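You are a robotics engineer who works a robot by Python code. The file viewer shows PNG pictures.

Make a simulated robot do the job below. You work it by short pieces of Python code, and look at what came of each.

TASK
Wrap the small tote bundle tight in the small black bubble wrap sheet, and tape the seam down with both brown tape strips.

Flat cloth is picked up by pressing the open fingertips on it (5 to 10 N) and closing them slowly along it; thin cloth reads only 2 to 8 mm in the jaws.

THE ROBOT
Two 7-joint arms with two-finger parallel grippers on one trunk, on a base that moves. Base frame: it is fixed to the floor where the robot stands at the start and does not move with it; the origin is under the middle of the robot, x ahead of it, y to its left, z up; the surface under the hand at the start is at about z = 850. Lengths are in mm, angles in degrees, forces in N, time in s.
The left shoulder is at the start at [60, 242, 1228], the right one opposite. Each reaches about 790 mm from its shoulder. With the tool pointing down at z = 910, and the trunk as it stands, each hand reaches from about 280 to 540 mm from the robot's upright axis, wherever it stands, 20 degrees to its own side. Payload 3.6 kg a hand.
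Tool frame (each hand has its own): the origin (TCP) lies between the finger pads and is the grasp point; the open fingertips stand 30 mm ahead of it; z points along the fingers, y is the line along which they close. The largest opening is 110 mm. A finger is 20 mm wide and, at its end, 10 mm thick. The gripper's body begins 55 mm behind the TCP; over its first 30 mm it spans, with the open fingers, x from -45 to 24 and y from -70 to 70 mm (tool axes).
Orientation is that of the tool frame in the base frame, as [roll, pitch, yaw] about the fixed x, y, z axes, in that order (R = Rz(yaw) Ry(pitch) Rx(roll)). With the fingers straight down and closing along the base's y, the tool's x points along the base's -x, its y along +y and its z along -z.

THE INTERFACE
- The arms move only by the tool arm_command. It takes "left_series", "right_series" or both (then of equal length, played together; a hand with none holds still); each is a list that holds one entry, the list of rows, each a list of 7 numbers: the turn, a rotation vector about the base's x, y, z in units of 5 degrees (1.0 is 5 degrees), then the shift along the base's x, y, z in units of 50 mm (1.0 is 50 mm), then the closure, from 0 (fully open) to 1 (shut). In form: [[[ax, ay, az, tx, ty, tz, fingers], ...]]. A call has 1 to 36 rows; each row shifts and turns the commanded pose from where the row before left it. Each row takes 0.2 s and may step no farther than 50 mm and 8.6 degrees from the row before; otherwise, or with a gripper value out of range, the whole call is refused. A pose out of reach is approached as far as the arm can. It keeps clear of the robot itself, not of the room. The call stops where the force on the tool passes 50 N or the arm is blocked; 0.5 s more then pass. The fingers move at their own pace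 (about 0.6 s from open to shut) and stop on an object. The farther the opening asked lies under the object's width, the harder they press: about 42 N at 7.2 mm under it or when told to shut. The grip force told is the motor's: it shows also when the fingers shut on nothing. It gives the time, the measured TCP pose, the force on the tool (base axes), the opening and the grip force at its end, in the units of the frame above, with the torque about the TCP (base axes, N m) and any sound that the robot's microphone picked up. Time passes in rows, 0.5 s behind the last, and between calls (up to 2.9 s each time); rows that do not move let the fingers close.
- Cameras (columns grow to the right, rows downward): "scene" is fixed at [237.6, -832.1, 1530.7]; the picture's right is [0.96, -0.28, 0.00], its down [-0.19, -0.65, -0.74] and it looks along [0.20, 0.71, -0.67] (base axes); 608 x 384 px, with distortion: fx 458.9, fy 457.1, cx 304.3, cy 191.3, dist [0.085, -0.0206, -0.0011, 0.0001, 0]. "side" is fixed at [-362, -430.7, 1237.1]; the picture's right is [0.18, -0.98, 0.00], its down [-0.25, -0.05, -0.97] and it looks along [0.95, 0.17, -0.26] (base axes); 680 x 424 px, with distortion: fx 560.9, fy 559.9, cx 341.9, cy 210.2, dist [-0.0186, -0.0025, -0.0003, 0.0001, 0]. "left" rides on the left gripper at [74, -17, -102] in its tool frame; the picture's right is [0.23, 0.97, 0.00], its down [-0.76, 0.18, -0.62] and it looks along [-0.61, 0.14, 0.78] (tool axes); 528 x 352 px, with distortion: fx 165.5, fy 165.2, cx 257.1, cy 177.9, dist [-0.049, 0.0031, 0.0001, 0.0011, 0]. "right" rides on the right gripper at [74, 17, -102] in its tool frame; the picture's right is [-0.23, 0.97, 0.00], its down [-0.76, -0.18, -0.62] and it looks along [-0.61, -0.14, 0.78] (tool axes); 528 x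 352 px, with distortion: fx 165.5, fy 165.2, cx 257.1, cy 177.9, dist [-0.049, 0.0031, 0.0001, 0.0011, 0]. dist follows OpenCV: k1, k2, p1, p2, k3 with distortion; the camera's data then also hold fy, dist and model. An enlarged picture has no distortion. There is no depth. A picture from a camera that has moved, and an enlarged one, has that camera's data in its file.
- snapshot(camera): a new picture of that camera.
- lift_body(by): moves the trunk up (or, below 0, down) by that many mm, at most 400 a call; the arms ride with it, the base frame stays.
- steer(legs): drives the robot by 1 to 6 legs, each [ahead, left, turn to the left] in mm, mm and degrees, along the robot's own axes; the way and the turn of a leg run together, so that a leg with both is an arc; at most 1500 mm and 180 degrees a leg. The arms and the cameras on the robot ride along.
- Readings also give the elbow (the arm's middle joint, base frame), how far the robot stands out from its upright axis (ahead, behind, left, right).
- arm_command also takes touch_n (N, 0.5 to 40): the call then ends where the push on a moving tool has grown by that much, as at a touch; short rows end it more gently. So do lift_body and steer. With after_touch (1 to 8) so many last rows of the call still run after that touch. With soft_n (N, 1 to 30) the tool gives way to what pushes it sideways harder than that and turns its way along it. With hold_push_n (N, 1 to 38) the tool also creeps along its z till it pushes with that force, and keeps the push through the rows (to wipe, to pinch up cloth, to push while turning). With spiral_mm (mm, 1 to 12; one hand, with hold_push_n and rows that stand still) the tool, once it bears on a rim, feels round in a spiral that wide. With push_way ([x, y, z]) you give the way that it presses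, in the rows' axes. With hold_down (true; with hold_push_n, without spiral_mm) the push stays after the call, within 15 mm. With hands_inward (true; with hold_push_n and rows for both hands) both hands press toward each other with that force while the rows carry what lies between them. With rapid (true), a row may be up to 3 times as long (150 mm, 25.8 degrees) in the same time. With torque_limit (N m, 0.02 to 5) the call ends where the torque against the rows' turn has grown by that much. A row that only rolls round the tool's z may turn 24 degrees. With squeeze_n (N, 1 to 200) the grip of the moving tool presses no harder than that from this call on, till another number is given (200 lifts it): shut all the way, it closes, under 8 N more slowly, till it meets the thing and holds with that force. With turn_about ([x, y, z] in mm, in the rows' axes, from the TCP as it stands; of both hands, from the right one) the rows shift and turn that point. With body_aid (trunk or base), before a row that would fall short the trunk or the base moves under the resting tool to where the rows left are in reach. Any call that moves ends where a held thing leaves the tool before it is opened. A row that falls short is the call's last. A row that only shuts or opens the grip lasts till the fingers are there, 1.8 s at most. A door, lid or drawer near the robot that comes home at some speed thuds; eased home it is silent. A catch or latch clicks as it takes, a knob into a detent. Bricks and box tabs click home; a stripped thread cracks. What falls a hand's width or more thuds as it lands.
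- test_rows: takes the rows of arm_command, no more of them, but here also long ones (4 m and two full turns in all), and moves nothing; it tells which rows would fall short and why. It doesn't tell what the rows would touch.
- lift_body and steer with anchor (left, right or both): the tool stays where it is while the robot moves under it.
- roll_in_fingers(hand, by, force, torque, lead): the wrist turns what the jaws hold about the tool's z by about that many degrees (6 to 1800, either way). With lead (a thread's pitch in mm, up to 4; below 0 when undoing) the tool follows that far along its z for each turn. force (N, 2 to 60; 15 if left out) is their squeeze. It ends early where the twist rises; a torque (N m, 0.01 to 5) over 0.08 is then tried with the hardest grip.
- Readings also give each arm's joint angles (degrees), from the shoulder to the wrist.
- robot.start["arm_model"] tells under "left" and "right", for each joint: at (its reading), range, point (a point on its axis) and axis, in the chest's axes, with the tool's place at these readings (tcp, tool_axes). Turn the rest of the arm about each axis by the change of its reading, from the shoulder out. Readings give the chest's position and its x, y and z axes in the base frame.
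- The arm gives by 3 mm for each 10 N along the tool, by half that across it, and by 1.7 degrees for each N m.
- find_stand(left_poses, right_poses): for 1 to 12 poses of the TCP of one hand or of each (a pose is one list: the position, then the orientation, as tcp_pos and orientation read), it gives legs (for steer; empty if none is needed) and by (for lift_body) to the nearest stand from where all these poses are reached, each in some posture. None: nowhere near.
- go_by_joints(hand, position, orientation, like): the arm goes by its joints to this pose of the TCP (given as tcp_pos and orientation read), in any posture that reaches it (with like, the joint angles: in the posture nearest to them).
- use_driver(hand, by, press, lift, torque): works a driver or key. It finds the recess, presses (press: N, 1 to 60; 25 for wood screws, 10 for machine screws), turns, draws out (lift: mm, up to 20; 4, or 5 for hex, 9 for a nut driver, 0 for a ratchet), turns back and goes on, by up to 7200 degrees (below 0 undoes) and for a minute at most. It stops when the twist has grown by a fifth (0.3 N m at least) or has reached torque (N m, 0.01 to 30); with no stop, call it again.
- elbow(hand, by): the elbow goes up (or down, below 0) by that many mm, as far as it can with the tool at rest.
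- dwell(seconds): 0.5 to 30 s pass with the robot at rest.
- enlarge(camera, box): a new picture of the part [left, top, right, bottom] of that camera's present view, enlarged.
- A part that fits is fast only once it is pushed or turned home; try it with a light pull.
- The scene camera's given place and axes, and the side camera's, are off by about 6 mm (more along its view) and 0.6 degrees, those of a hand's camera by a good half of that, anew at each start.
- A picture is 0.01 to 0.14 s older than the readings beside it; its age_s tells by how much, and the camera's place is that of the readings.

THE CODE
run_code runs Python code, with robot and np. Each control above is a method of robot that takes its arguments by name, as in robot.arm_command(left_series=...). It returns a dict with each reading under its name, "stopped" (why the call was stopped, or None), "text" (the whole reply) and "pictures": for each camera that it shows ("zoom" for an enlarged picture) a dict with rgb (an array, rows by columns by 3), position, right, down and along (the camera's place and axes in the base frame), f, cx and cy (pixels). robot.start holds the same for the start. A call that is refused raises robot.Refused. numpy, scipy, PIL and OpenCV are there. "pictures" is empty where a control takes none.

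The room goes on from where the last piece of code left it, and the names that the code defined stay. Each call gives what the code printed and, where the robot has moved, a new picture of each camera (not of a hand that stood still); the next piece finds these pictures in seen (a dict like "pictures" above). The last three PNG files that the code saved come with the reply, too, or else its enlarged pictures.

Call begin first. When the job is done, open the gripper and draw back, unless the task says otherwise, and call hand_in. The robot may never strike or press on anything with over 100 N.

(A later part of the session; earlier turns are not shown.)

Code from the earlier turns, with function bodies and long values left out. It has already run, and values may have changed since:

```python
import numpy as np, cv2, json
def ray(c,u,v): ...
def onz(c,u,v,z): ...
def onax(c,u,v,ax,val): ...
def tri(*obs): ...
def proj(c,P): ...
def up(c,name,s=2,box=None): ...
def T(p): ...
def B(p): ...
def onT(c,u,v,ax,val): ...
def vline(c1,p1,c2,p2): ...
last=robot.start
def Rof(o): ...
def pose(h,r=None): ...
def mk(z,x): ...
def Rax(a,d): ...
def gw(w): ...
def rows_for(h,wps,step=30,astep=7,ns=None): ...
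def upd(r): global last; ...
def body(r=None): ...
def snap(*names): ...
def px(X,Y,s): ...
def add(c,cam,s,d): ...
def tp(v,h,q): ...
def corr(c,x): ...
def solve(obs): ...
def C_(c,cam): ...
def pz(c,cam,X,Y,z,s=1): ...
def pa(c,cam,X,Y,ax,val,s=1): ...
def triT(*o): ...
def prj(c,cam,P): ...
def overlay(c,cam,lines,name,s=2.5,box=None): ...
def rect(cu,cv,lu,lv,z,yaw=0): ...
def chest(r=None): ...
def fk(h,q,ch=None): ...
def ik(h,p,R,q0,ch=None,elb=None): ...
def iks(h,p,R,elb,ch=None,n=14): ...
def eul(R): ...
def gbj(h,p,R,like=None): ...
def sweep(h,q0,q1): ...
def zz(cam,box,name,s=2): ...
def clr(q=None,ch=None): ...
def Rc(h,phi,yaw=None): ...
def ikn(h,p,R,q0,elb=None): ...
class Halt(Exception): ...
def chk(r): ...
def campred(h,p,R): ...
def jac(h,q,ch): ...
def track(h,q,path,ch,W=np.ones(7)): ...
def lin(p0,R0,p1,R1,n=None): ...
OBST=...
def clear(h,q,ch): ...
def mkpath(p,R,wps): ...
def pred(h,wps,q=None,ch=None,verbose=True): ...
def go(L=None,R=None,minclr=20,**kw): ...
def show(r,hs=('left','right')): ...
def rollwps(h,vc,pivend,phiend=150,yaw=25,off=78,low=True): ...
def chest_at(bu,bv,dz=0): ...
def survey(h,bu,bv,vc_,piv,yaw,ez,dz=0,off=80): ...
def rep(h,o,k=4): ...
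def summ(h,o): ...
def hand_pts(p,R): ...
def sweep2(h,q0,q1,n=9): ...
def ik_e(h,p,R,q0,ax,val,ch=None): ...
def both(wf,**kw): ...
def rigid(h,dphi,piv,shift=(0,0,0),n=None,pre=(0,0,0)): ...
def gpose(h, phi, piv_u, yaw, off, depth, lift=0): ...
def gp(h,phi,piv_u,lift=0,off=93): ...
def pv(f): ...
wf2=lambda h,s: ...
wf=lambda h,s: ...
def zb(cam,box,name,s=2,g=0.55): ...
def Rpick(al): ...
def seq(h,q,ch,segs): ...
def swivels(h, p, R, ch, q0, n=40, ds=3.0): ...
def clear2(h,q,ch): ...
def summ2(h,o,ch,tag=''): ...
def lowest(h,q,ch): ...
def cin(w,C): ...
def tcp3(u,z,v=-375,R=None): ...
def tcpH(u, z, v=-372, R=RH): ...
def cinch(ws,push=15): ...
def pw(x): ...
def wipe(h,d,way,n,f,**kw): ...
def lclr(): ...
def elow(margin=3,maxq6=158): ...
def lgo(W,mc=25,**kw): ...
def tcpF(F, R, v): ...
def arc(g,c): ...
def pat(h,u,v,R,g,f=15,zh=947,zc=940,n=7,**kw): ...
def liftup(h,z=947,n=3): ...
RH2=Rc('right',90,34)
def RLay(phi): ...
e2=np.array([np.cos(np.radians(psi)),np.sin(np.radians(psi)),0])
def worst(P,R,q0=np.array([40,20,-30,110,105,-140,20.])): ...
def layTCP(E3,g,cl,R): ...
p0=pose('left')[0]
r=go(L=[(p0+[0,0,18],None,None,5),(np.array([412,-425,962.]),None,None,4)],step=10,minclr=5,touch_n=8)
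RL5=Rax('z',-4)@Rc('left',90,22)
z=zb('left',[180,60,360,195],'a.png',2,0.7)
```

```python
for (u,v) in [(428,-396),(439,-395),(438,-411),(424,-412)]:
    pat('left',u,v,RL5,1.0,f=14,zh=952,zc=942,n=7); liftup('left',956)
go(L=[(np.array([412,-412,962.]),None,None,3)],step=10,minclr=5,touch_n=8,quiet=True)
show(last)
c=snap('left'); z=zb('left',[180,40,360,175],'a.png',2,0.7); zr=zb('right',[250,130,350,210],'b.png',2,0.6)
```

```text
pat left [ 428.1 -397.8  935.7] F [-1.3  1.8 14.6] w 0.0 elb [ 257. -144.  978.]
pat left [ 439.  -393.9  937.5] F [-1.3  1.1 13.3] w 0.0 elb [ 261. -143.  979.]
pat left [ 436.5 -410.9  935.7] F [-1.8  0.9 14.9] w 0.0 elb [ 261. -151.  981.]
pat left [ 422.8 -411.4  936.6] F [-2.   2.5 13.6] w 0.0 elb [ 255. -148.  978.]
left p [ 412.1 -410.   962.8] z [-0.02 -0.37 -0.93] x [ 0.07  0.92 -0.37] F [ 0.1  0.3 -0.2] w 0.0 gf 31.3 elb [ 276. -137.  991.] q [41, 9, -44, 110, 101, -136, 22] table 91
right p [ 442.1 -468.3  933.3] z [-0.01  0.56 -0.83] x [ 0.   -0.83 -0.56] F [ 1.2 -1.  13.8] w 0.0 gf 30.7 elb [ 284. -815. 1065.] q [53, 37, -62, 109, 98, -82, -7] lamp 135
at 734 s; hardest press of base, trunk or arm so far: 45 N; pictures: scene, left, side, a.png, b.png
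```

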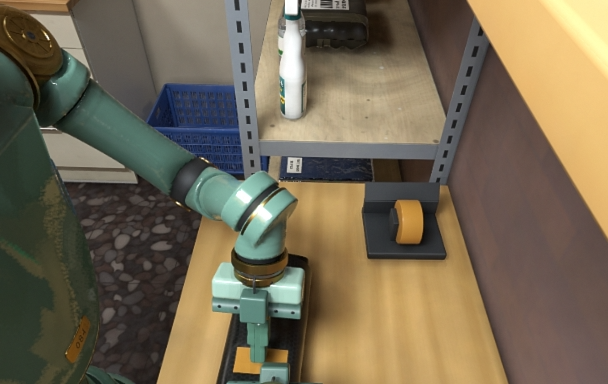

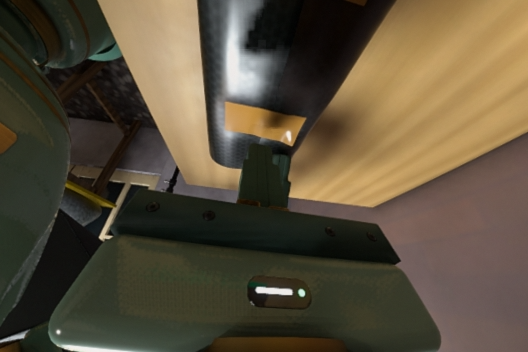

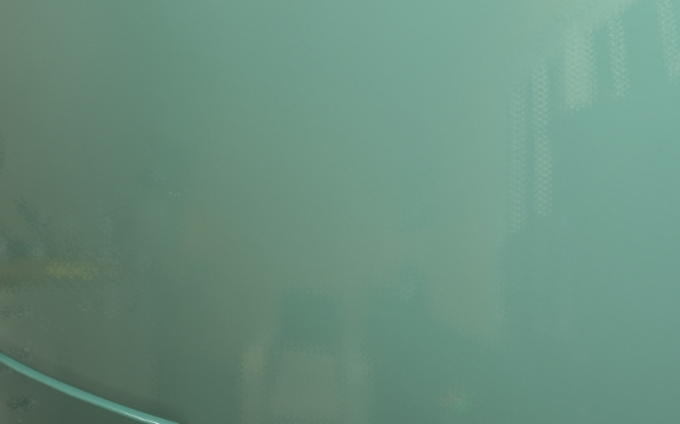

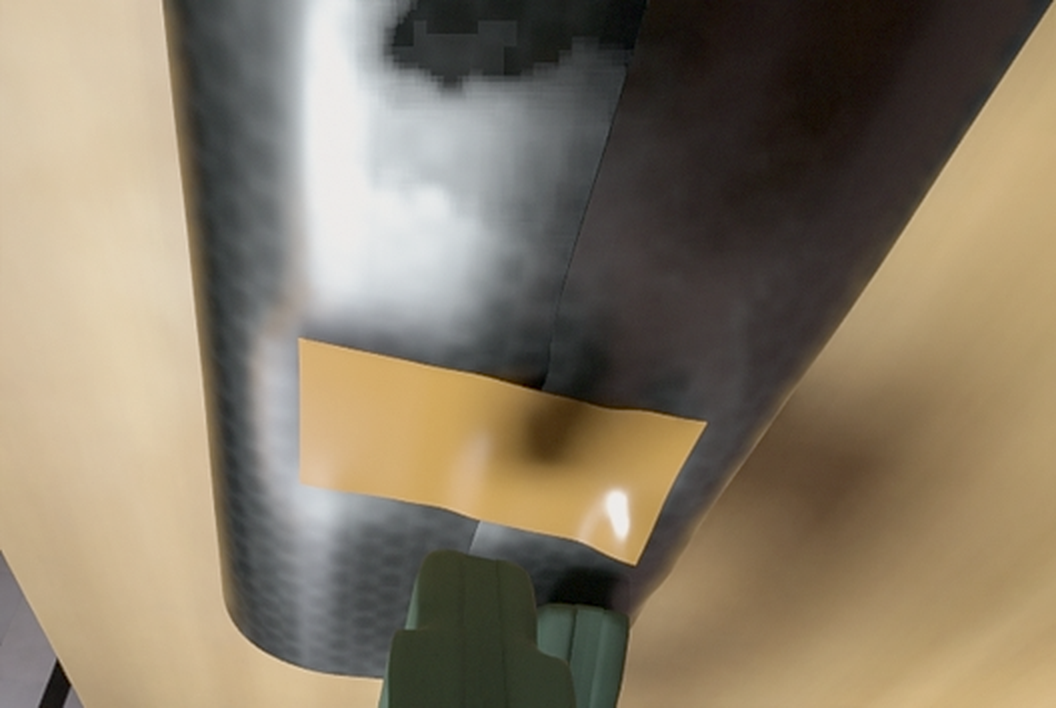

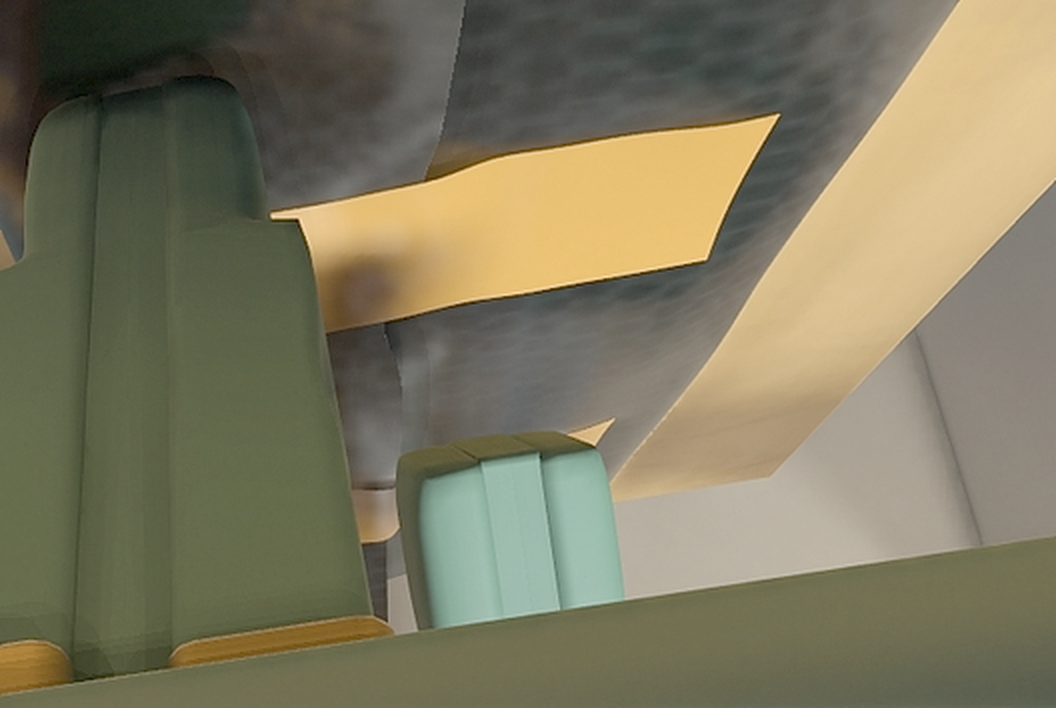

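```python
lgo([(np.array([425,-330,975.]),Rc('left',86,28),None),(np.array([440,-250,975.]),Rc('left',84,32),None)],step=20,touch_n=8)
elow()
s0=zb('scene',[200,240,350,384],'c.png',2,0.6)
p=pose('right')[0]
go(R=[(p+[0,0,16],None,None,8),(p+[0,-30,35],None,None,3),(np.array([435,-540,965.]),RH2,None,3)],step=15)
show(last)
c=snap('left','right','scene'); s1=zb('scene',[200,240,350,384],'a.png',2,0.6); zr=zb('right',[150,60,390,220],'b.png',2,0.6)
```

```text
left p [ 439.7 -251.1  973.3] z [ 0.08 -0.53 -0.85] x [ 0.05  0.85 -0.53] F [ 0.3  0.1 -1.3] w 0.0 gf 31.0 elb [208. -38. 979.] q [28, 26, -16, 118, 110, -130, -2] shelf 68
  pred min 67 now {'upright': 68, 'lowboard': 83}
left p [ 439.  -252.2  974. ] z [ 0.08 -0.53 -0.84] x [ 0.06  0.85 -0.53] F [ 0.2 -0.2 -0.2] w 0.0 gf 31.2 elb [206. -89. 957.] q [25, 15, -8, 118, 116, -150, 6] table 69
  by -23.6 {}
right p [ 431.4 -538.5  961. ] z [-0.    0.55 -0.83] x [-0.01 -0.83 -0.55] F [-0.2 -0.5 -0.4] w 0.0 gf 31.3 elb [ 253. -870. 1091.] q [53, 49, -59, 116, 107, -83, -11] lamp 74
left p [ 440.3 -250.5  974.1] z [ 0.08 -0.53 -0.85] x [ 0.05  0.85 -0.52] F [0.4 0.4 0. ] w 0.0 gf 31.3 elb [206. -89. 956.] q [25, 15, -8, 118, 116, -150, 6] table 69
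right p [ 431.4 -538.5  961. ] z [-0.    0.55 -0.83] x [-0.01 -0.83 -0.55] F [-0.2 -0.5 -0.4] w 0.0 gf 31.3 elb [ 253. -870. 1091.] q [53, 49, -59, 116, 107, -83, -11] lamp 74
at 746 s; hardest press of base, trunk or arm so far: 45 N; pictures: scene, right, left, side, c.png, a.png, b.png
```

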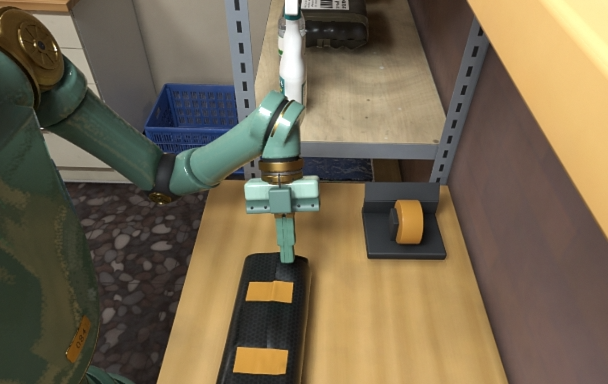

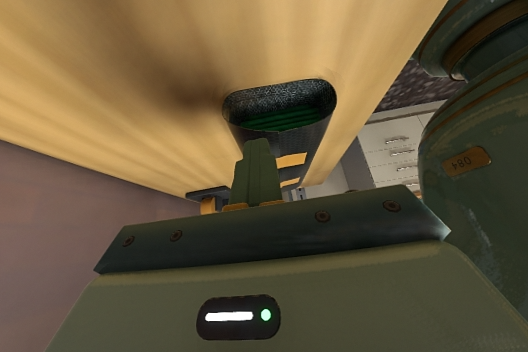

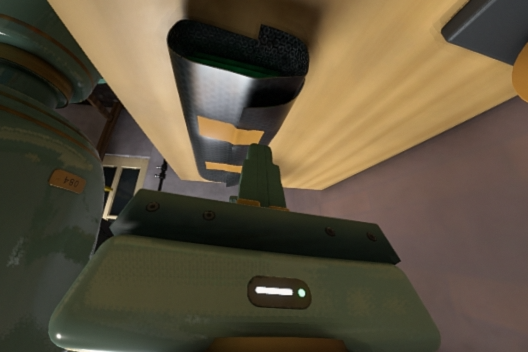

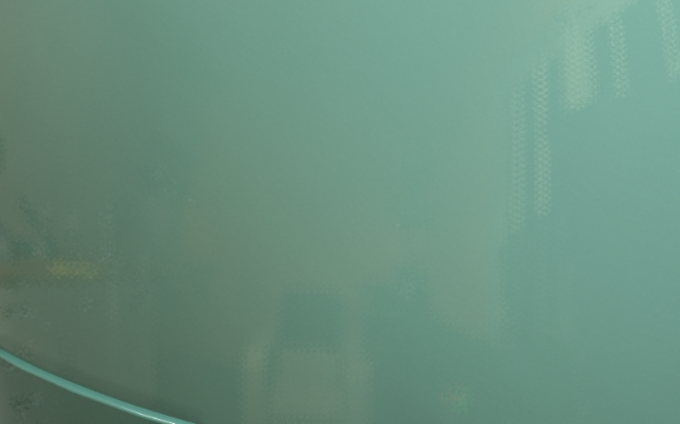

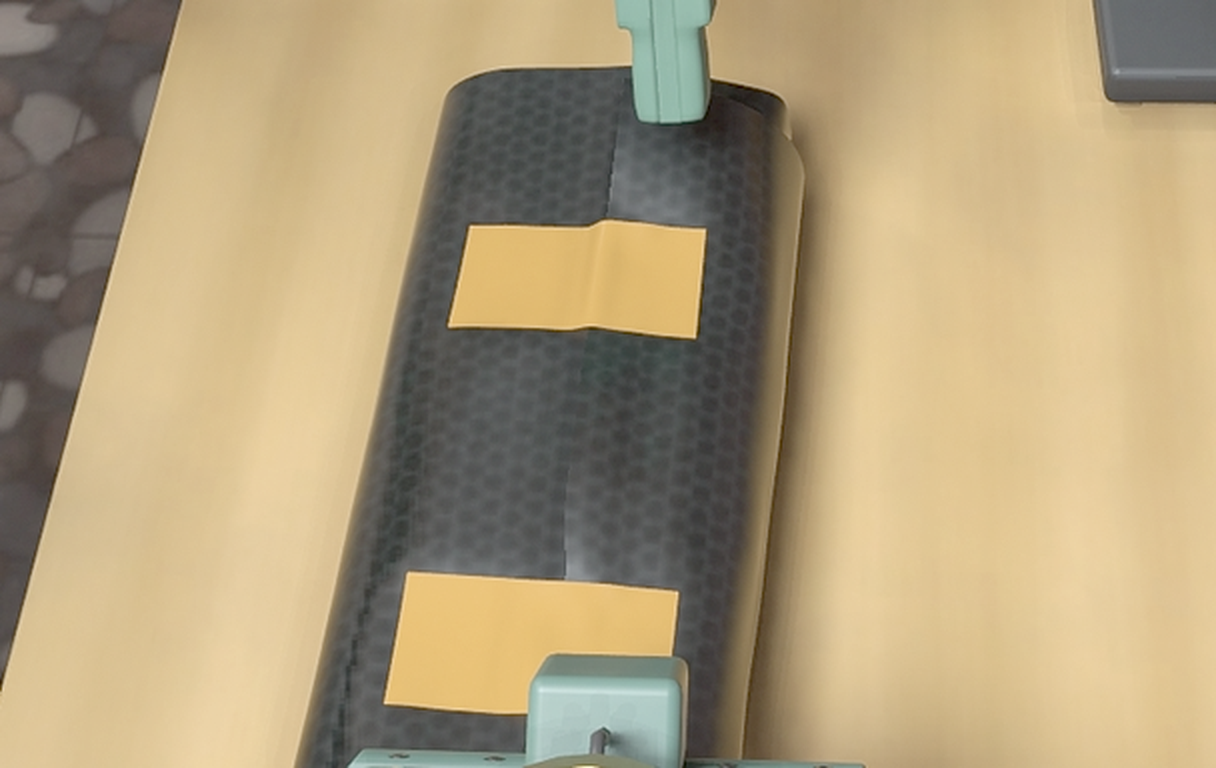

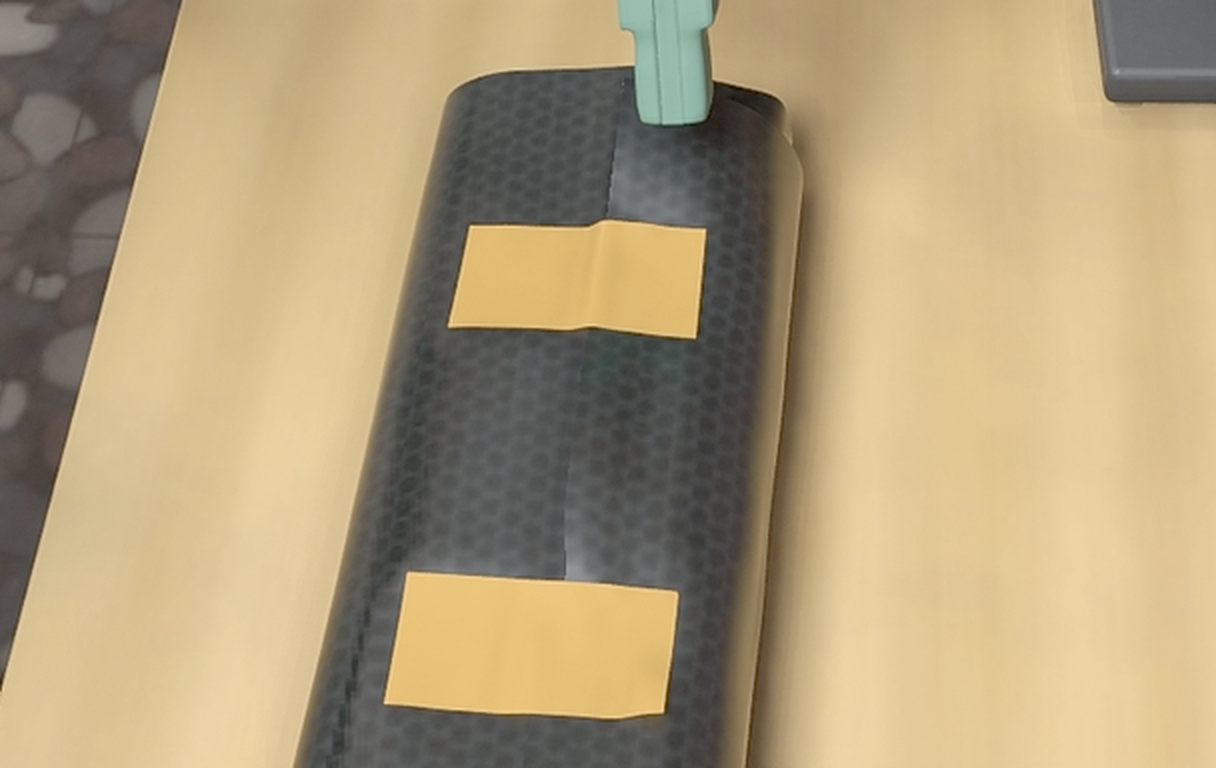

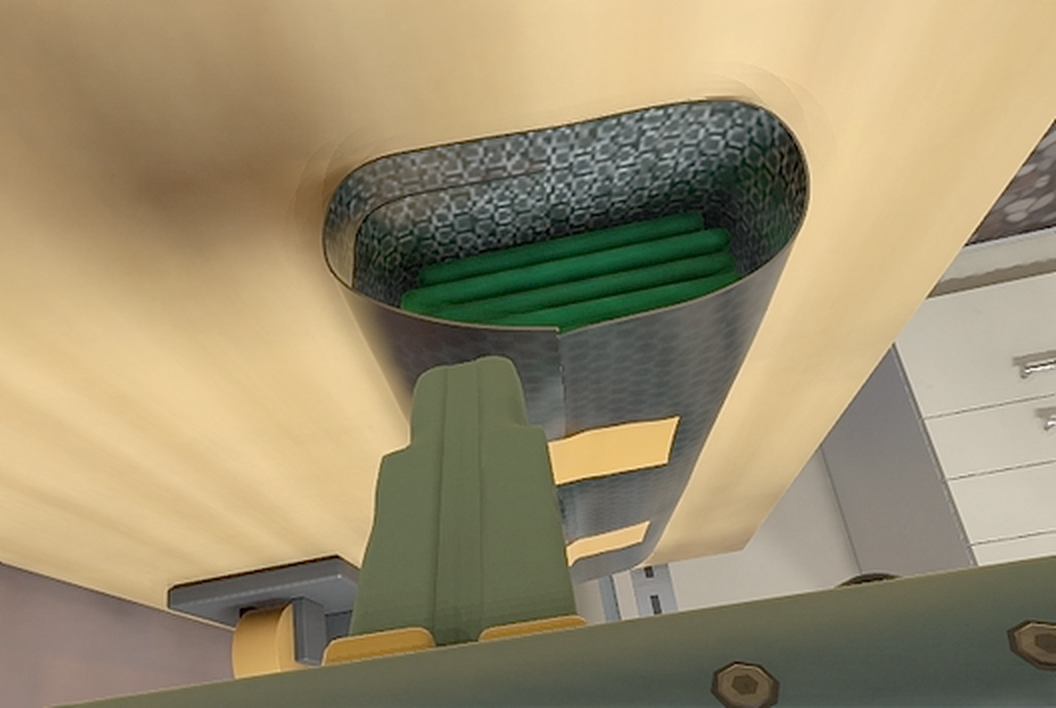

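```python
S1=[pz(s1,'scene',X,Y,zz_,2) for X,Y,zz_ in [(468,226,906),(449,327,906),(706,229,910),(696,338,910)]]
S2=[pz(s1,'scene',X,Y,zz_,2) for X,Y,zz_ in [(407,573,906),(385,704,906),(678,592,909),(665,713,910)]]
print(np.round(S1,1)); print(np.round(S2,1)); print('seam',[pz(s1,'scene',X,Y,910,2).round(1).tolist() for X,Y in [(607,220),(586,332),(567,578)]])
for lean in (3,10):
    RF=Rax('z',-2)@Rc('right',90,lean)
    W=[(np.array([430,-470,965.]),RH2,1.0),(np.array([435,-420,955.]),RF,1.0),(np.array([435,-420,935.]),RF,1.0),(np.array([382,-420,935.]),RF,1.0),(np.array([382,-290,945.]),RF,1.0),(np.array([442,-290,945.]),RF,1.0)]
    for k in (2,3,4,5,6):
        o,m,_=pred('right',W[:k],verbose=False); summ2('right',o[-1:],chest(),str(lean))
print(OBST)
```

```text
[[ 379.2 -279.4  906. ]
 [ 378.  -315.3  906. ]
 [ 451.5 -280.5  910. ]
 [ 450.6 -318.8  910. ]]
[[ 376.6 -392.9  906. ]
 [ 376.  -429.5  906. ]
 [ 450.1 -397.1  909. ]
 [ 448.8 -431.   910. ]]
seam [[421.5, -278.4, 910.0], [418.6, -318.0, 910.0], [420.2, -394.8, 910.0]]
    3 marg [ 93.  40.  63.  43.  56.  53. 141.] err 0.0 {'lamp': 248, 'table': 190} end [  77.   17.  -84.  101.  108. -111.   31.] [ 372. -712. 1135.]
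    3 marg [ 96.  40.  63.  44.  60.  55. 143.] err 0.0 {'lamp': 248, 'table': 170} end [  74.   17.  -84.  100.  104. -109.   29.] [ 367. -711. 1121.]
    3 marg [ 96.  41.  59.  33.  60.  54. 132.] err 0.0 {'lamp': 243, 'table': 170} end [  74.   18.  -88.  111.  104. -110.   40.] [ 365. -719. 1119.]
    3 marg [ 95.  17.  59.  56.  59.  54. 131.] err 0.0 {'lamp': 280, 'table': 180} end [  75.   -6.  -88.   88.  105. -110.   41.] [ 370. -589. 1127.]
    3 marg [ 95.  16.  63.  69.  60.  54. 144.] err 0.0 {'lamp': 280, 'table': 180} end [  75.   -7.  -84.   75.  104. -110.   28.] [ 369. -580. 1130.]
    10 marg [ 98.  44.  67.  40.  61.  59. 146.] err 0.0 {'lamp': 233, 'table': 188} end [  72.   21.  -80.  104.  103. -105.   26.] [ 361. -732. 1118.]
    10 marg [100.  43.  67.  41.  64.  60. 148.] err 0.0 {'lamp': 233, 'table': 168} end [  70.   20.  -80.  103.  100. -104.   24.] [ 356. -731. 1105.]
    10 marg [101.  45.  64.  30.  66.  59. 138.] err 0.0 {'lamp': 225, 'table': 168} end [  69.   22.  -83.  114.   98. -105.   34.] [ 351. -740. 1102.]
    10 marg [ 98.  21.  62.  51.  66.  59. 134.] err 0.0 {'lamp': 280, 'table': 178} end [  72.   -2.  -85.   93.   98. -105.   38.] [ 366. -611. 1109.]
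    10 marg [ 98.  20.  67.  64.  65.  60. 147.] err 0.0 {'lamp': 280, 'table': 178} end [  72.   -3.  -80.   80.   99. -104.   25.] [ 367. -602. 1114.]
{'shelf': ([328, 33, 0], [790, 1000, 2000]), 'lamp': ([-400, -1500, 1080], [200, -980, 2000]), 'table': ([254, -700, 820], [780, 32, 850]), 'board': ([515, -710, 1420], [790, 40, 1520]), 'wall': ([780, -2000, 0], [900, 2000, 3000])}
at 746 s; hardest press of base, trunk or arm so far: 45 N; pictures: none, as the robot has not moved
```

```python
print(pz(s1,'scene',520,69,905,2),pz(s1,'scene',640,67,905,2))
lgo([(np.array([440,-205,965.]),Rc('left',86,32),None)],step=20,touch_n=8)
elow()
lgo([(np.array([430,-178,935.]),Rc('left',88,32),0.0,3)],step=20,touch_n=6)
elow()
c=snap('left'); z=zb('left',[150,30,400,200],'a.png',2,0.5)
```

```text
[ 388.3 -217.2  905. ] [ 426.8 -214.8  905. ]
left p [ 439.  -206.1  964.4] z [ 0.07 -0.53 -0.84] x [ 0.04  0.85 -0.53] F [-0.4  0.3  0. ] w 0.0 gf 31.2 elb [189. -38. 973.] q [24, 25, -6, 116, 116, -138, -4] shelf 54
  pred min 67 now {'upright': 54, 'lowboard': 79}
left p [ 439.  -206.5  964.5] z [ 0.07 -0.54 -0.84] x [ 0.04  0.84 -0.53] F [-0.7  0.5 -0.3] w 0.0 gf 31.1 elb [193. -59. 962.] q [23, 20, -2, 116, 120, -148, 1] shelf 66
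  by -14.1 {'upright': 66, 'lowboard': 87}
left p [ 430.5 -176.6  936.3] z [ 0.03 -0.53 -0.85] x [ 0.01  0.85 -0.53] F [-0.4 -0.2  0.3] w 110.0 gf 0.0 elb [173. -28. 967.] q [20, 27, -3, 112, 116, -138, -10] shelf 39
  pred min 52 now {'upright': 39, 'lowboard': 67, 'bottle': 100}
left p [ 430.8 -176.8  936. ] z [ 0.03 -0.53 -0.85] x [ 0.01  0.85 -0.53] F [0.7 0.4 0.4] w 110.0 gf 0.0 elb [173. -48. 954.] q [19, 22, 0, 112, 119, -147, -6] shelf 49
  by -15.3 {'upright': 49, 'lowboard': 73}
at 752 s; hardest press of base, trunk or arm so far: 45 N; pictures: scene, left, side, a.png
```

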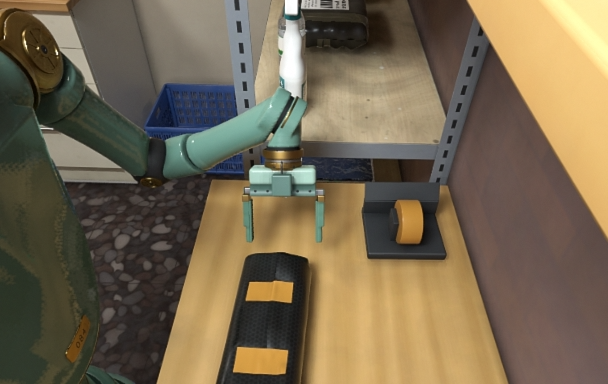

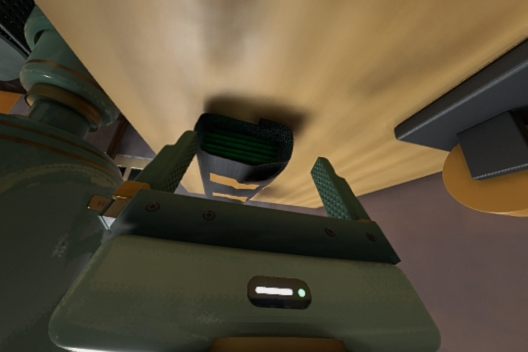

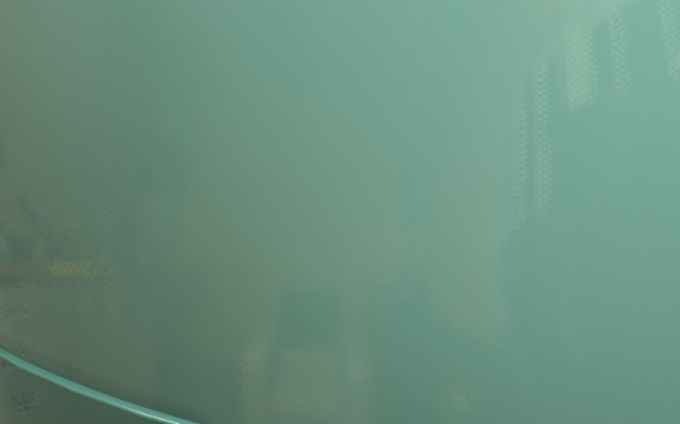

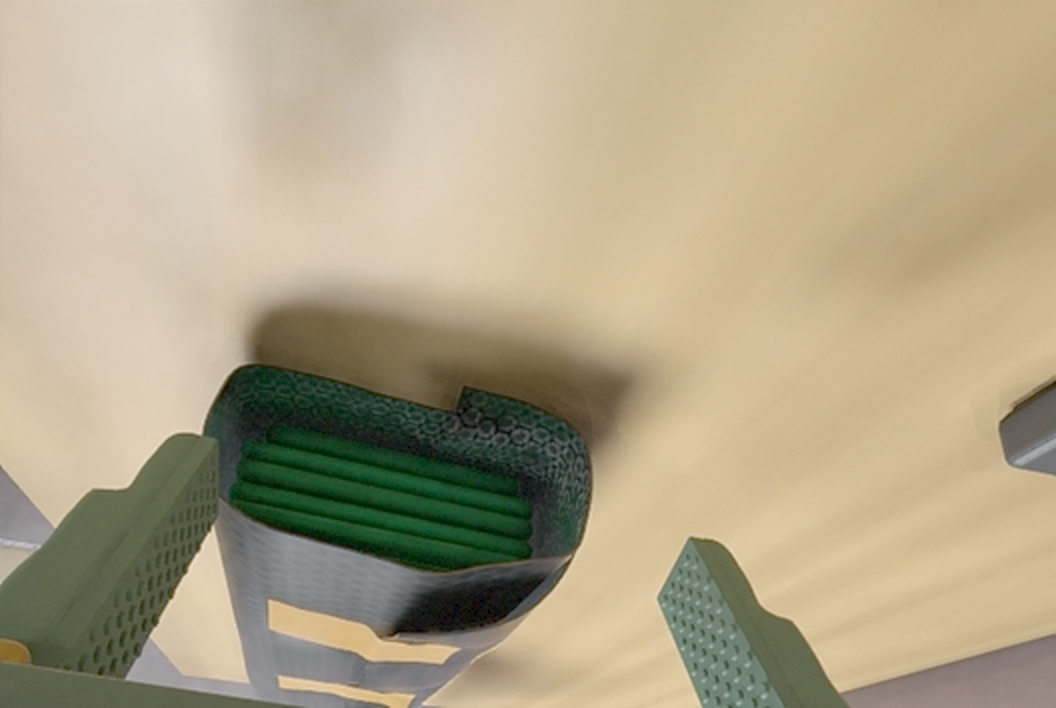

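```python
RF=Rax('z',-2)@Rc('right',90,3)
go(R=[(np.array([430,-470,965.]),RH2,1.0),(np.array([436,-424,958.]),RF,1.0)],step=25,astep=6)
for (u,v) in [(440,-424),(441,-407),(427,-405),(425,-423),(403,-422),(404,-404),(387,-404),(387,-421)]:
    pat('right',u,v,RF,1.0,f=17,zh=950,zc=940,n=7); liftup('right',954)
go(R=[(np.array([410,-360,965.]),RF,1.0)],step=20)
s2=zb('scene',[200,240,350,384],'a.png',2,0.6); zb('right',[150,20,390,180],'b.png',2,0.6)
```

```text
right p [ 437.  -423.8  959.5] z [ 0.01  0.05 -1.  ] x [-0.04 -1.   -0.05] F [-0.5  0.9  0.2] w 0.0 gf 30.8 elb [ 375. -717. 1142.] q [79, 18, -85, 102, 110, -110, 31] table 194
pat right [ 440.6 -423.5  935.8] F [ 1.4 -1.8 16.3] w 0.0 elb [ 374. -717. 1124.]
pat right [ 441.8 -406.4  936.4] F [ 1.6 -1.6 16.1] w 0.0 elb [ 374. -697. 1125.]
pat right [ 426.3 -403.8  935.5] F [ 0.1 -0.4 15.4] w 0.0 elb [ 374. -699. 1128.]
pat right [ 426.8 -424.   934.5] F [-0.4 -2.3 19.2] w 0.0 elb [ 372. -718. 1129.]
pat right [ 403.3 -422.5  934.1] F [ 0.4 -2.  17.5] w 0.0 elb [ 367. -720. 1129.]
pat right [ 403.4 -402.2  932.6] F [ 0.   0.  17.3] w 0.0 elb [ 377. -700. 1132.]
pat right [ 385.9 -404.3  932.7] F [-1.4 -2.4 17.7] w 0.0 elb [ 377. -705. 1134.]
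pat right [ 386.  -422.5  932.8] F [ 0.3 -2.1 16.4] w 0.0 elb [ 374. -719. 1134.]
right p [ 411.3 -360.   964.7] z [-0.01  0.05 -1.  ] x [-0.04 -1.   -0.05] F [0.1 0.9 0.1] w 0.0 gf 30.8 elb [ 386. -660. 1161.] q [84, 7, -90, 98, 111, -106, 37] table 200
at 785 s; hardest press of base, trunk or arm so far: 45 N; pictures: scene, right, side, a.png, b.png
```

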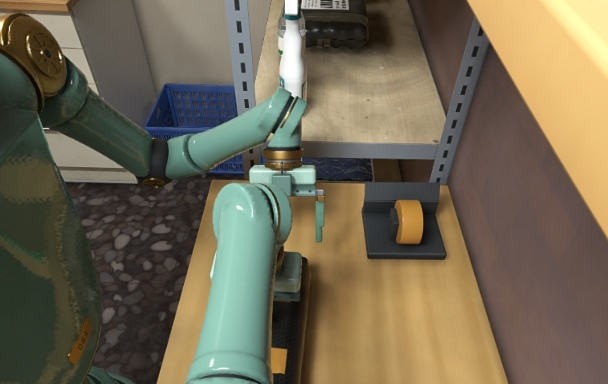

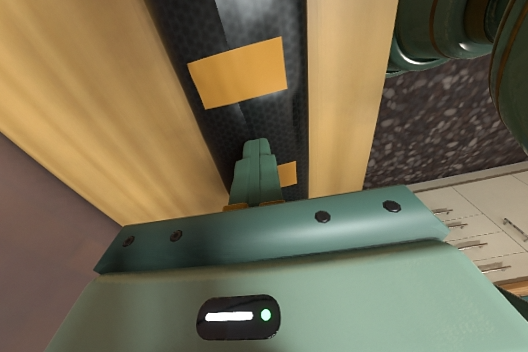

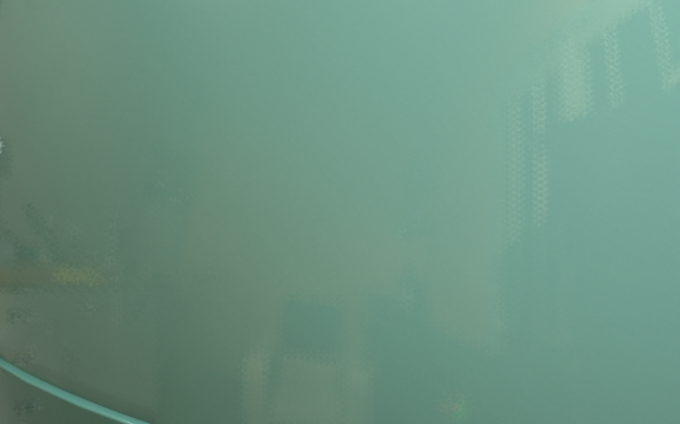

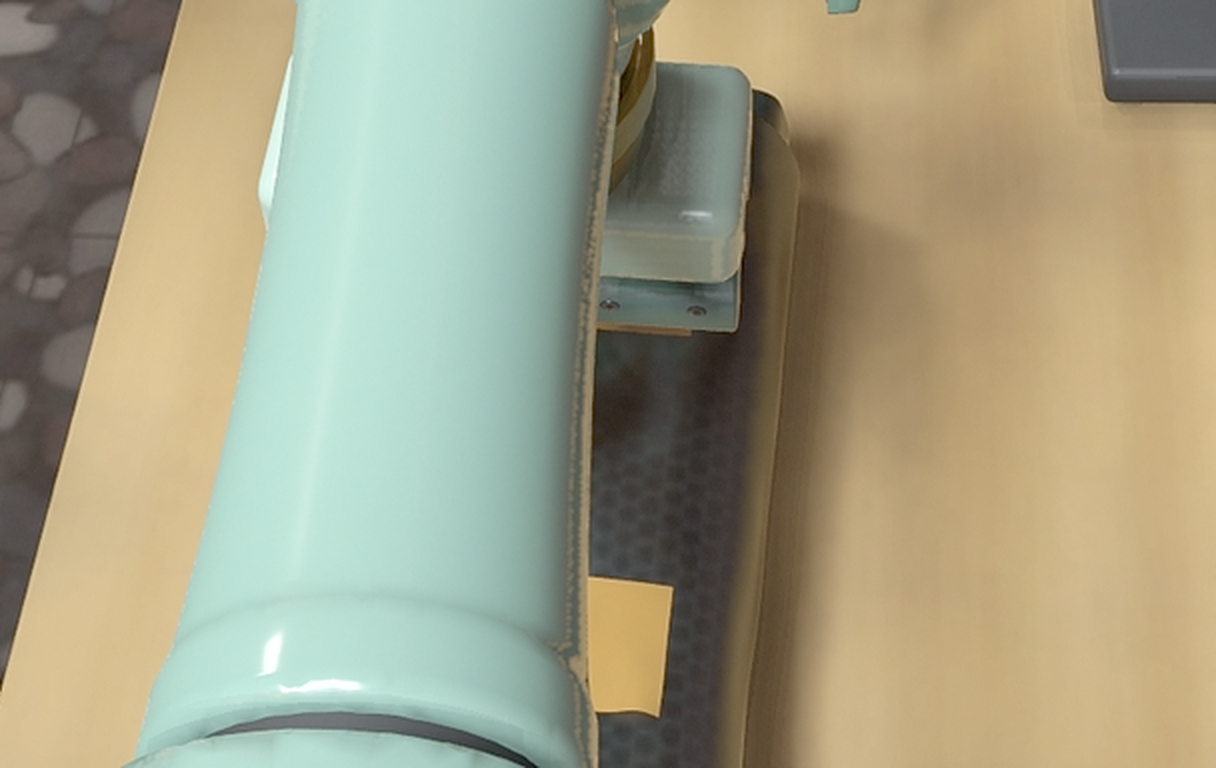

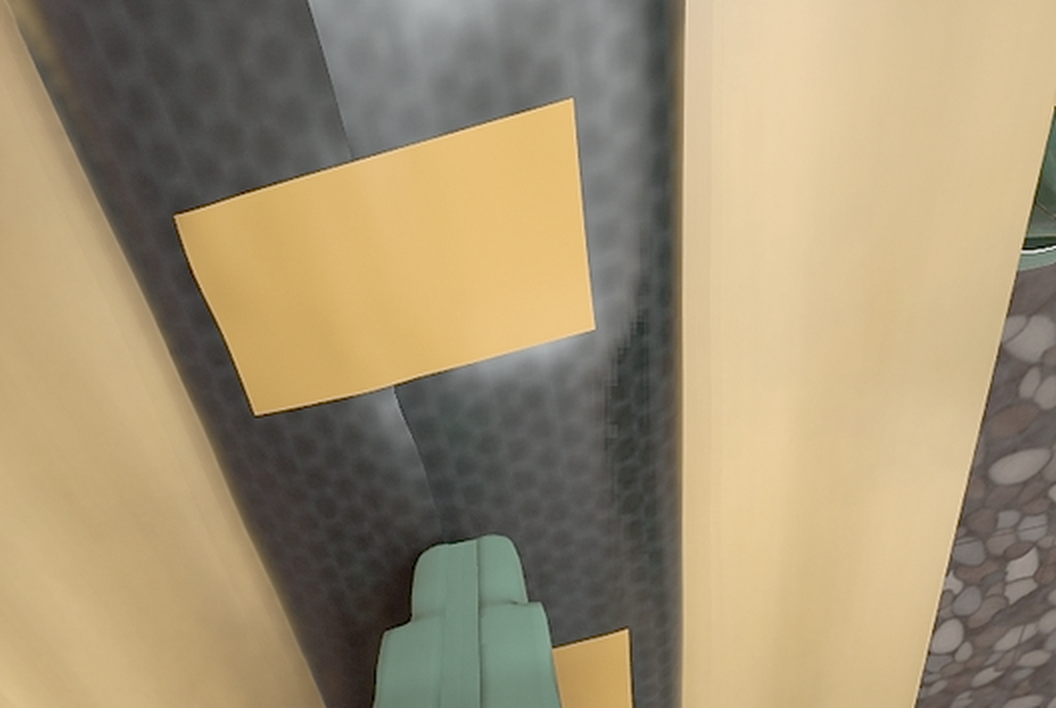

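```python
RF=Rax('z',-2)@Rc('right',90,5)
go(R=[(np.array([440,-311,956.]),RF,1.0)],step=15,touch_n=8)
for (u,v) in [(441,-311),(441,-293),(429,-293),(428,-311),(403,-309),(403,-292),(388,-292),(388,-309)]:
    pat('right',u,v,RF,1.0,f=17,zh=951,zc=942,n=8); liftup('right',956)
go(R=[(np.array([410,-330,970.]),RF,1.0),(np.array([420,-420,975.]),Rc('right',90,22),1.0)],step=25)
s2=zb('scene',[200,240,350,384],'a.png',2,0.6); zb('right',[200,60,360,210],'b.png',2,0.6); zb('left',[190,100,320,205],'c.png',2,0.5)
```

```text
right p [ 438.9 -311.5  955.3] z [ 0.01  0.09 -1.  ] x [-0.04 -1.   -0.09] F [-0.2 -0.4  0. ] w 0.0 gf 30.2 elb [ 384. -614. 1149.] q [82, -1, -88, 84, 108, -103, 29] table 190
pat right [ 440.7 -310.1  935.4] F [ 0.4 -1.7 17.5] w 0.0 elb [ 378. -606. 1136.]
pat right [ 440.6 -292.   935.5] F [ 0.5 -1.7 16. ] w 0.0 elb [ 374. -591. 1133.]
pat right [ 428.9 -292.7  935.6] F [ 0.6  0.6 16.8] w 0.0 elb [ 374. -594. 1133.]
pat right [ 430.1 -310.4  935.6] F [ 1.1 -0.7 15. ] w 0.0 elb [ 378. -611. 1135.]
pat right [ 402.7 -308.7  933. ] F [-0.9 -1.4 16.4] w 0.0 elb [ 378. -614. 1133.]
pat right [ 402.9 -290.4  932.7] F [ 0.   1.3 18.1] w 0.0 elb [ 375. -596. 1133.]
pat right [ 388.1 -291.9  932.3] F [-1.2 -2.7 19.8] w 0.0 elb [ 377. -598. 1139.]
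pat right [ 389.7 -305.9  933.9] F [ 0.5 -0.2 16.9] w 0.0 elb [ 379. -614. 1140.]
right p [ 421.  -420.6  974.9] z [ 0.    0.38 -0.93] x [ 0.01 -0.93 -0.38] F [-0.7  0.3  0.2] w 0.0 gf 30.8 elb [ 353. -770. 1123.] q [74, 28, -79, 113, 102, -90, 18] table 201
at 821 s; hardest press of base, trunk or arm so far: 45 N; pictures: scene, right, side, a.png, b.png, c.png
```

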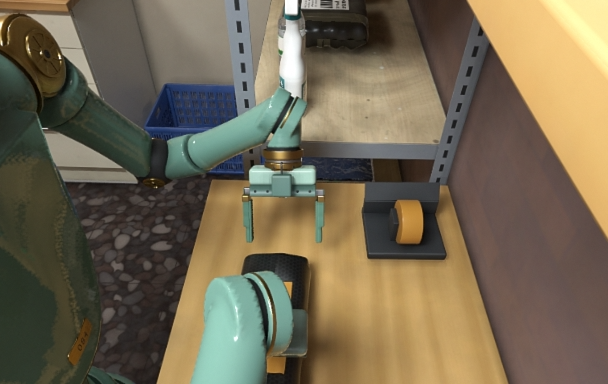

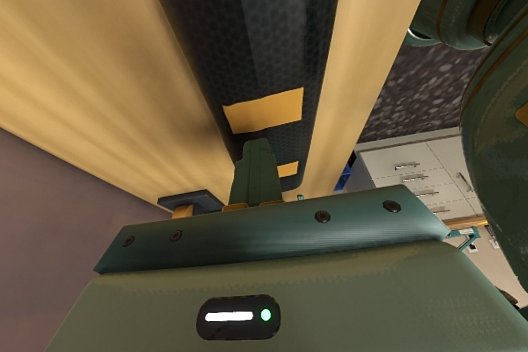

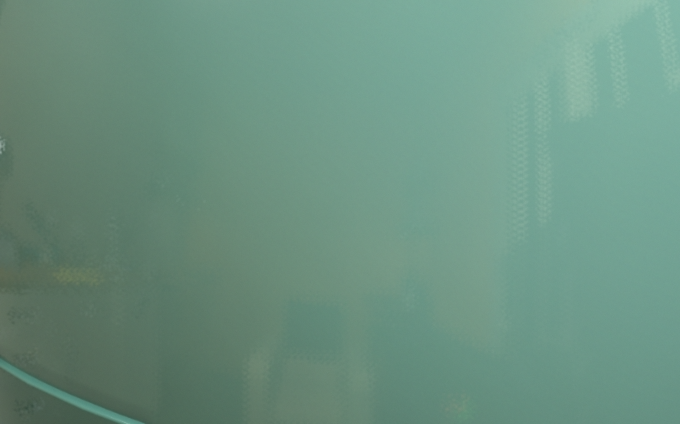

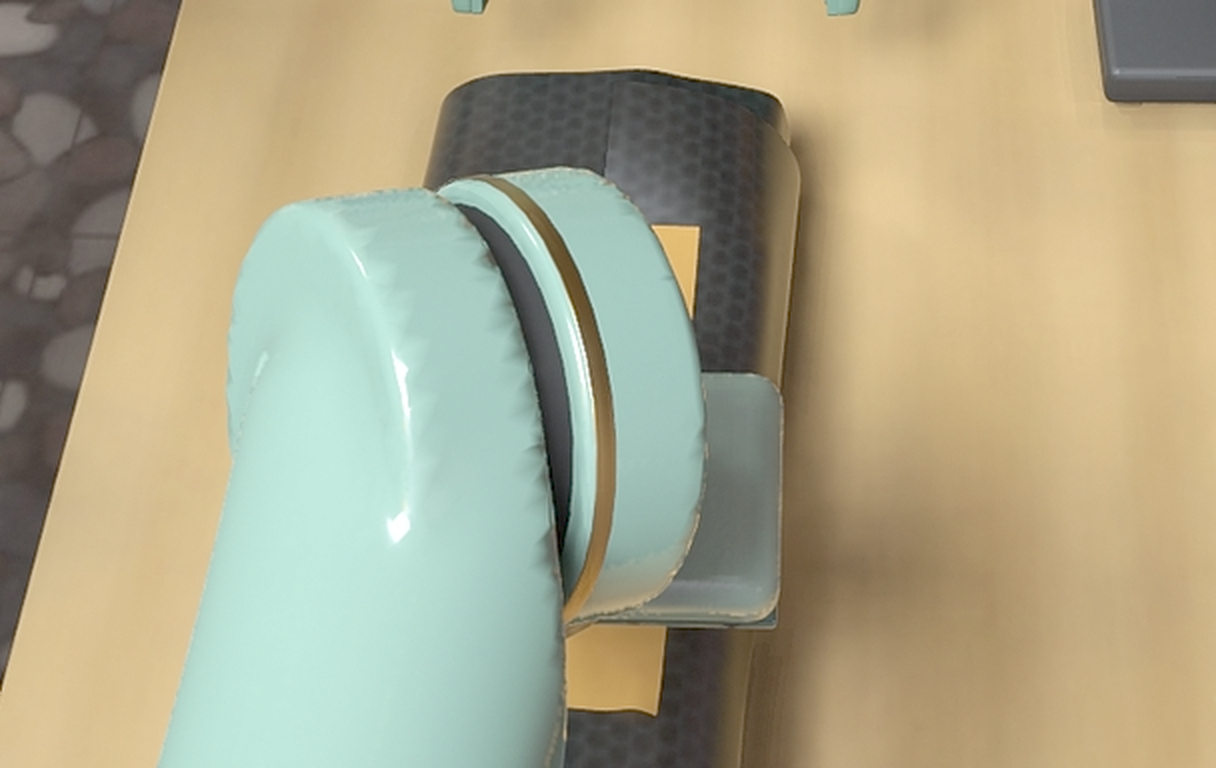

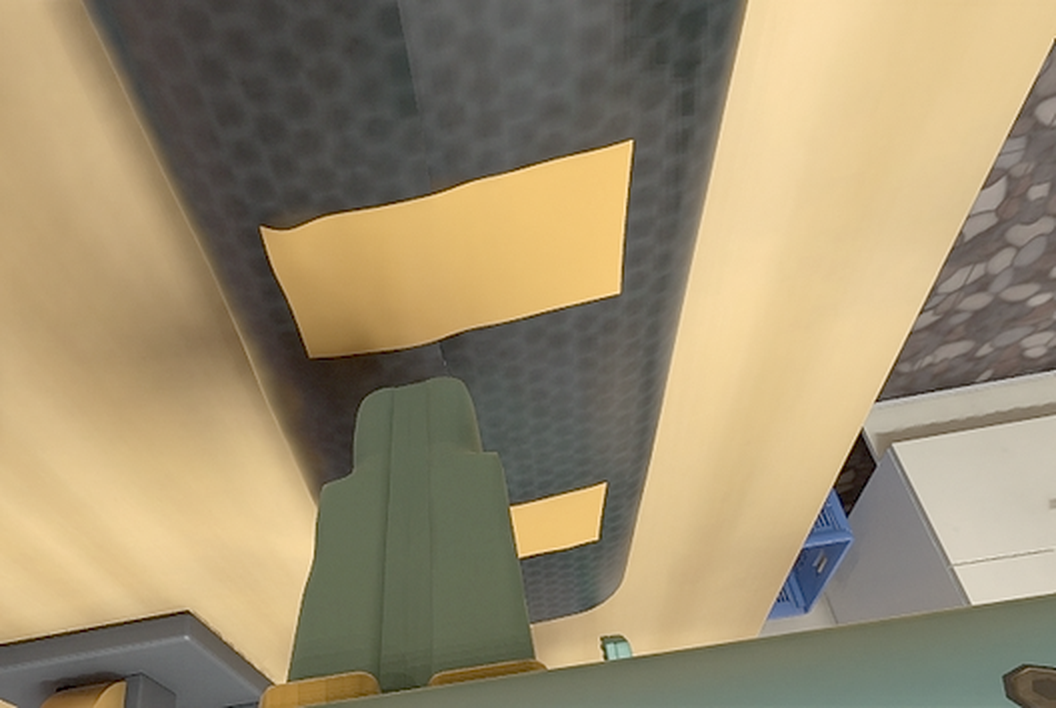

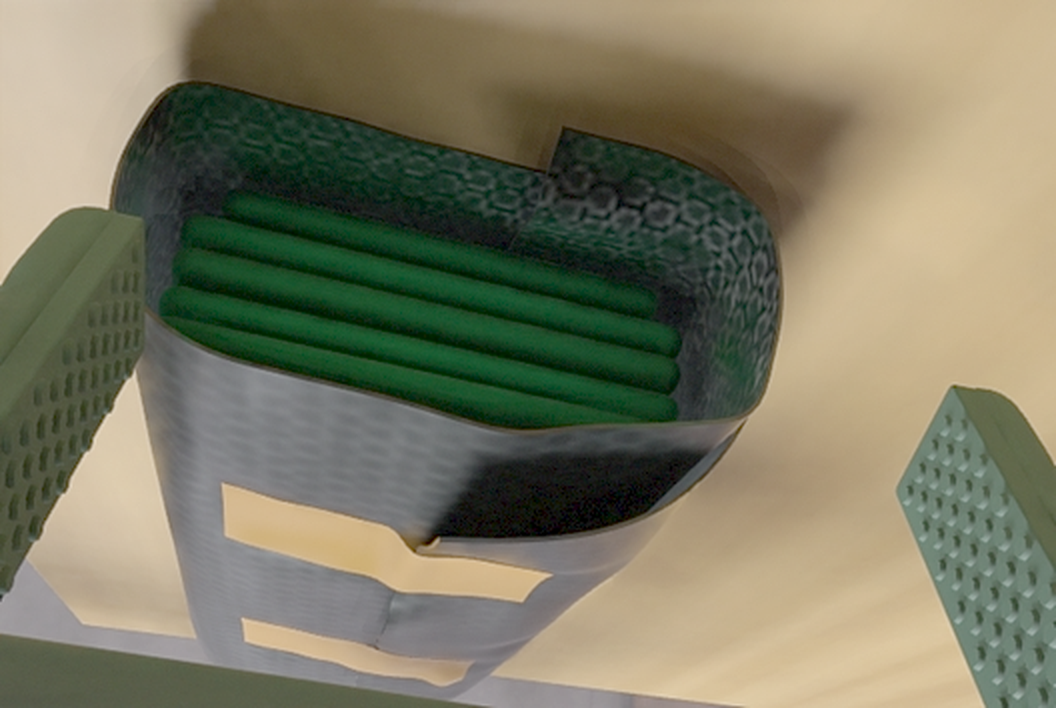

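```python
W=[(np.array([470,-480,1000.]),Rc('right',88,30),0.0),(np.array([530,-540,1015.]),Rc('right',80,32),0.0)]
o,m,_=pred('right',W,verbose=False); summ2('right',o,chest())
go(R=W,step=25,touch_n=10)
lgo([(np.array([450,-185,975.]),Rc('left',80,30),0.0)],step=20,touch_n=8)
elow()
lgo([(np.array([490,-195,1015.]),Rax('z',-55)@Rpick(32),0.0)],step=20,touch_n=8)
elow()
a0=zb('scene',[200,240,350,384],'c.png',2,0.6)
r=robot.dwell(seconds=25); upd(r); show(r)
a1=zb('scene',[200,240,350,384],'a.png',2,0.6)
print('mean diff',np.abs(np.asarray(a0['rgb']).astype(float)-np.asarray(a1['rgb']).astype(float)).mean())
c=snap('right','left','scene'); up(c['right'],'b.png',2)
```

```text
marg [ 96.  54.  70.  32.  55.  76. 153.] err 0.0 {'lamp': 118, 'table': 204} end [ 70.  44. -64. 102. 109. -82. -19.] [ 304. -848. 1132.]
right p [ 530.4 -539.  1014.3] z [ 0.14  0.53 -0.84] x [ 0.09 -0.85 -0.52] F [ 0.   0.5 -0.2] w 110.0 gf 0.1 elb [ 306. -848. 1130.] q [70, 44, -64, 102, 110, -82, -18] lamp 119
left p [ 450.7 -187.   975.2] z [ 0.15 -0.5  -0.85] x [ 0.09  0.87 -0.49] F [-0.2  0.2  0.6] w 110.0 gf 0.1 elb [193. -25. 971.] q [24, 27, -4, 118, 115, -138, -7] shelf 45
  pred min 50 now {'upright': 45, 'lowboard': 74}
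left p [ 450.6 -187.2  975.2] z [ 0.15 -0.5  -0.85] x [ 0.09  0.87 -0.49] F [-0.5 -0.1  0.1] w 110.0 gf 0.1 elb [195. -45. 962.] q [24, 23, -1, 118, 117, -146, -4] shelf 54
  by -13.3 {'upright': 54, 'lowboard': 79}
left p [ 488.4 -193.6 1015.4] z [ 0.3  -0.44 -0.85] x [-0.49  0.69 -0.53] F [-0.2  0.4  0.6] w 110.0 gf 0.1 elb [225. -29. 987.] q [32, 27, -8, 118, 106, -134, 29] shelf 46
  pred min 54 now {'upright': 46, 'lowboard': 70}
left p [ 487.9 -193.4 1015.2] z [ 0.3  -0.44 -0.85] x [-0.48  0.69 -0.53] F [ 0.5 -0.4 -0.2] w 110.0 gf 0.0 elb [229. -59. 973.] q [31, 20, -3, 118, 109, -145, 33] shelf 66
  by -18.5 {'upright': 66, 'lowboard': 83}
left p [ 488.  -193.3 1015.2] z [ 0.3  -0.44 -0.85] x [-0.48  0.69 -0.53] F [-0.2  0.9  0.4] w 110.0 gf 0.1 elb [229. -60. 974.] q [31, 20, -3, 118, 109, -145, 33] shelf 65
right p [ 529.8 -538.1 1014.9] z [ 0.14  0.53 -0.84] x [ 0.09 -0.85 -0.52] F [ 0.9  0.1 -0.6] w 110.0 gf 0.0 elb [ 305. -845. 1130.] q [69, 44, -63, 102, 110, -83, -18] lamp 119
mean diff 0.833133452119883
at 859 s; hardest press of base, trunk or arm so far: 45 N; pictures: scene, right, left, side, c.png, a.png, b.png
```

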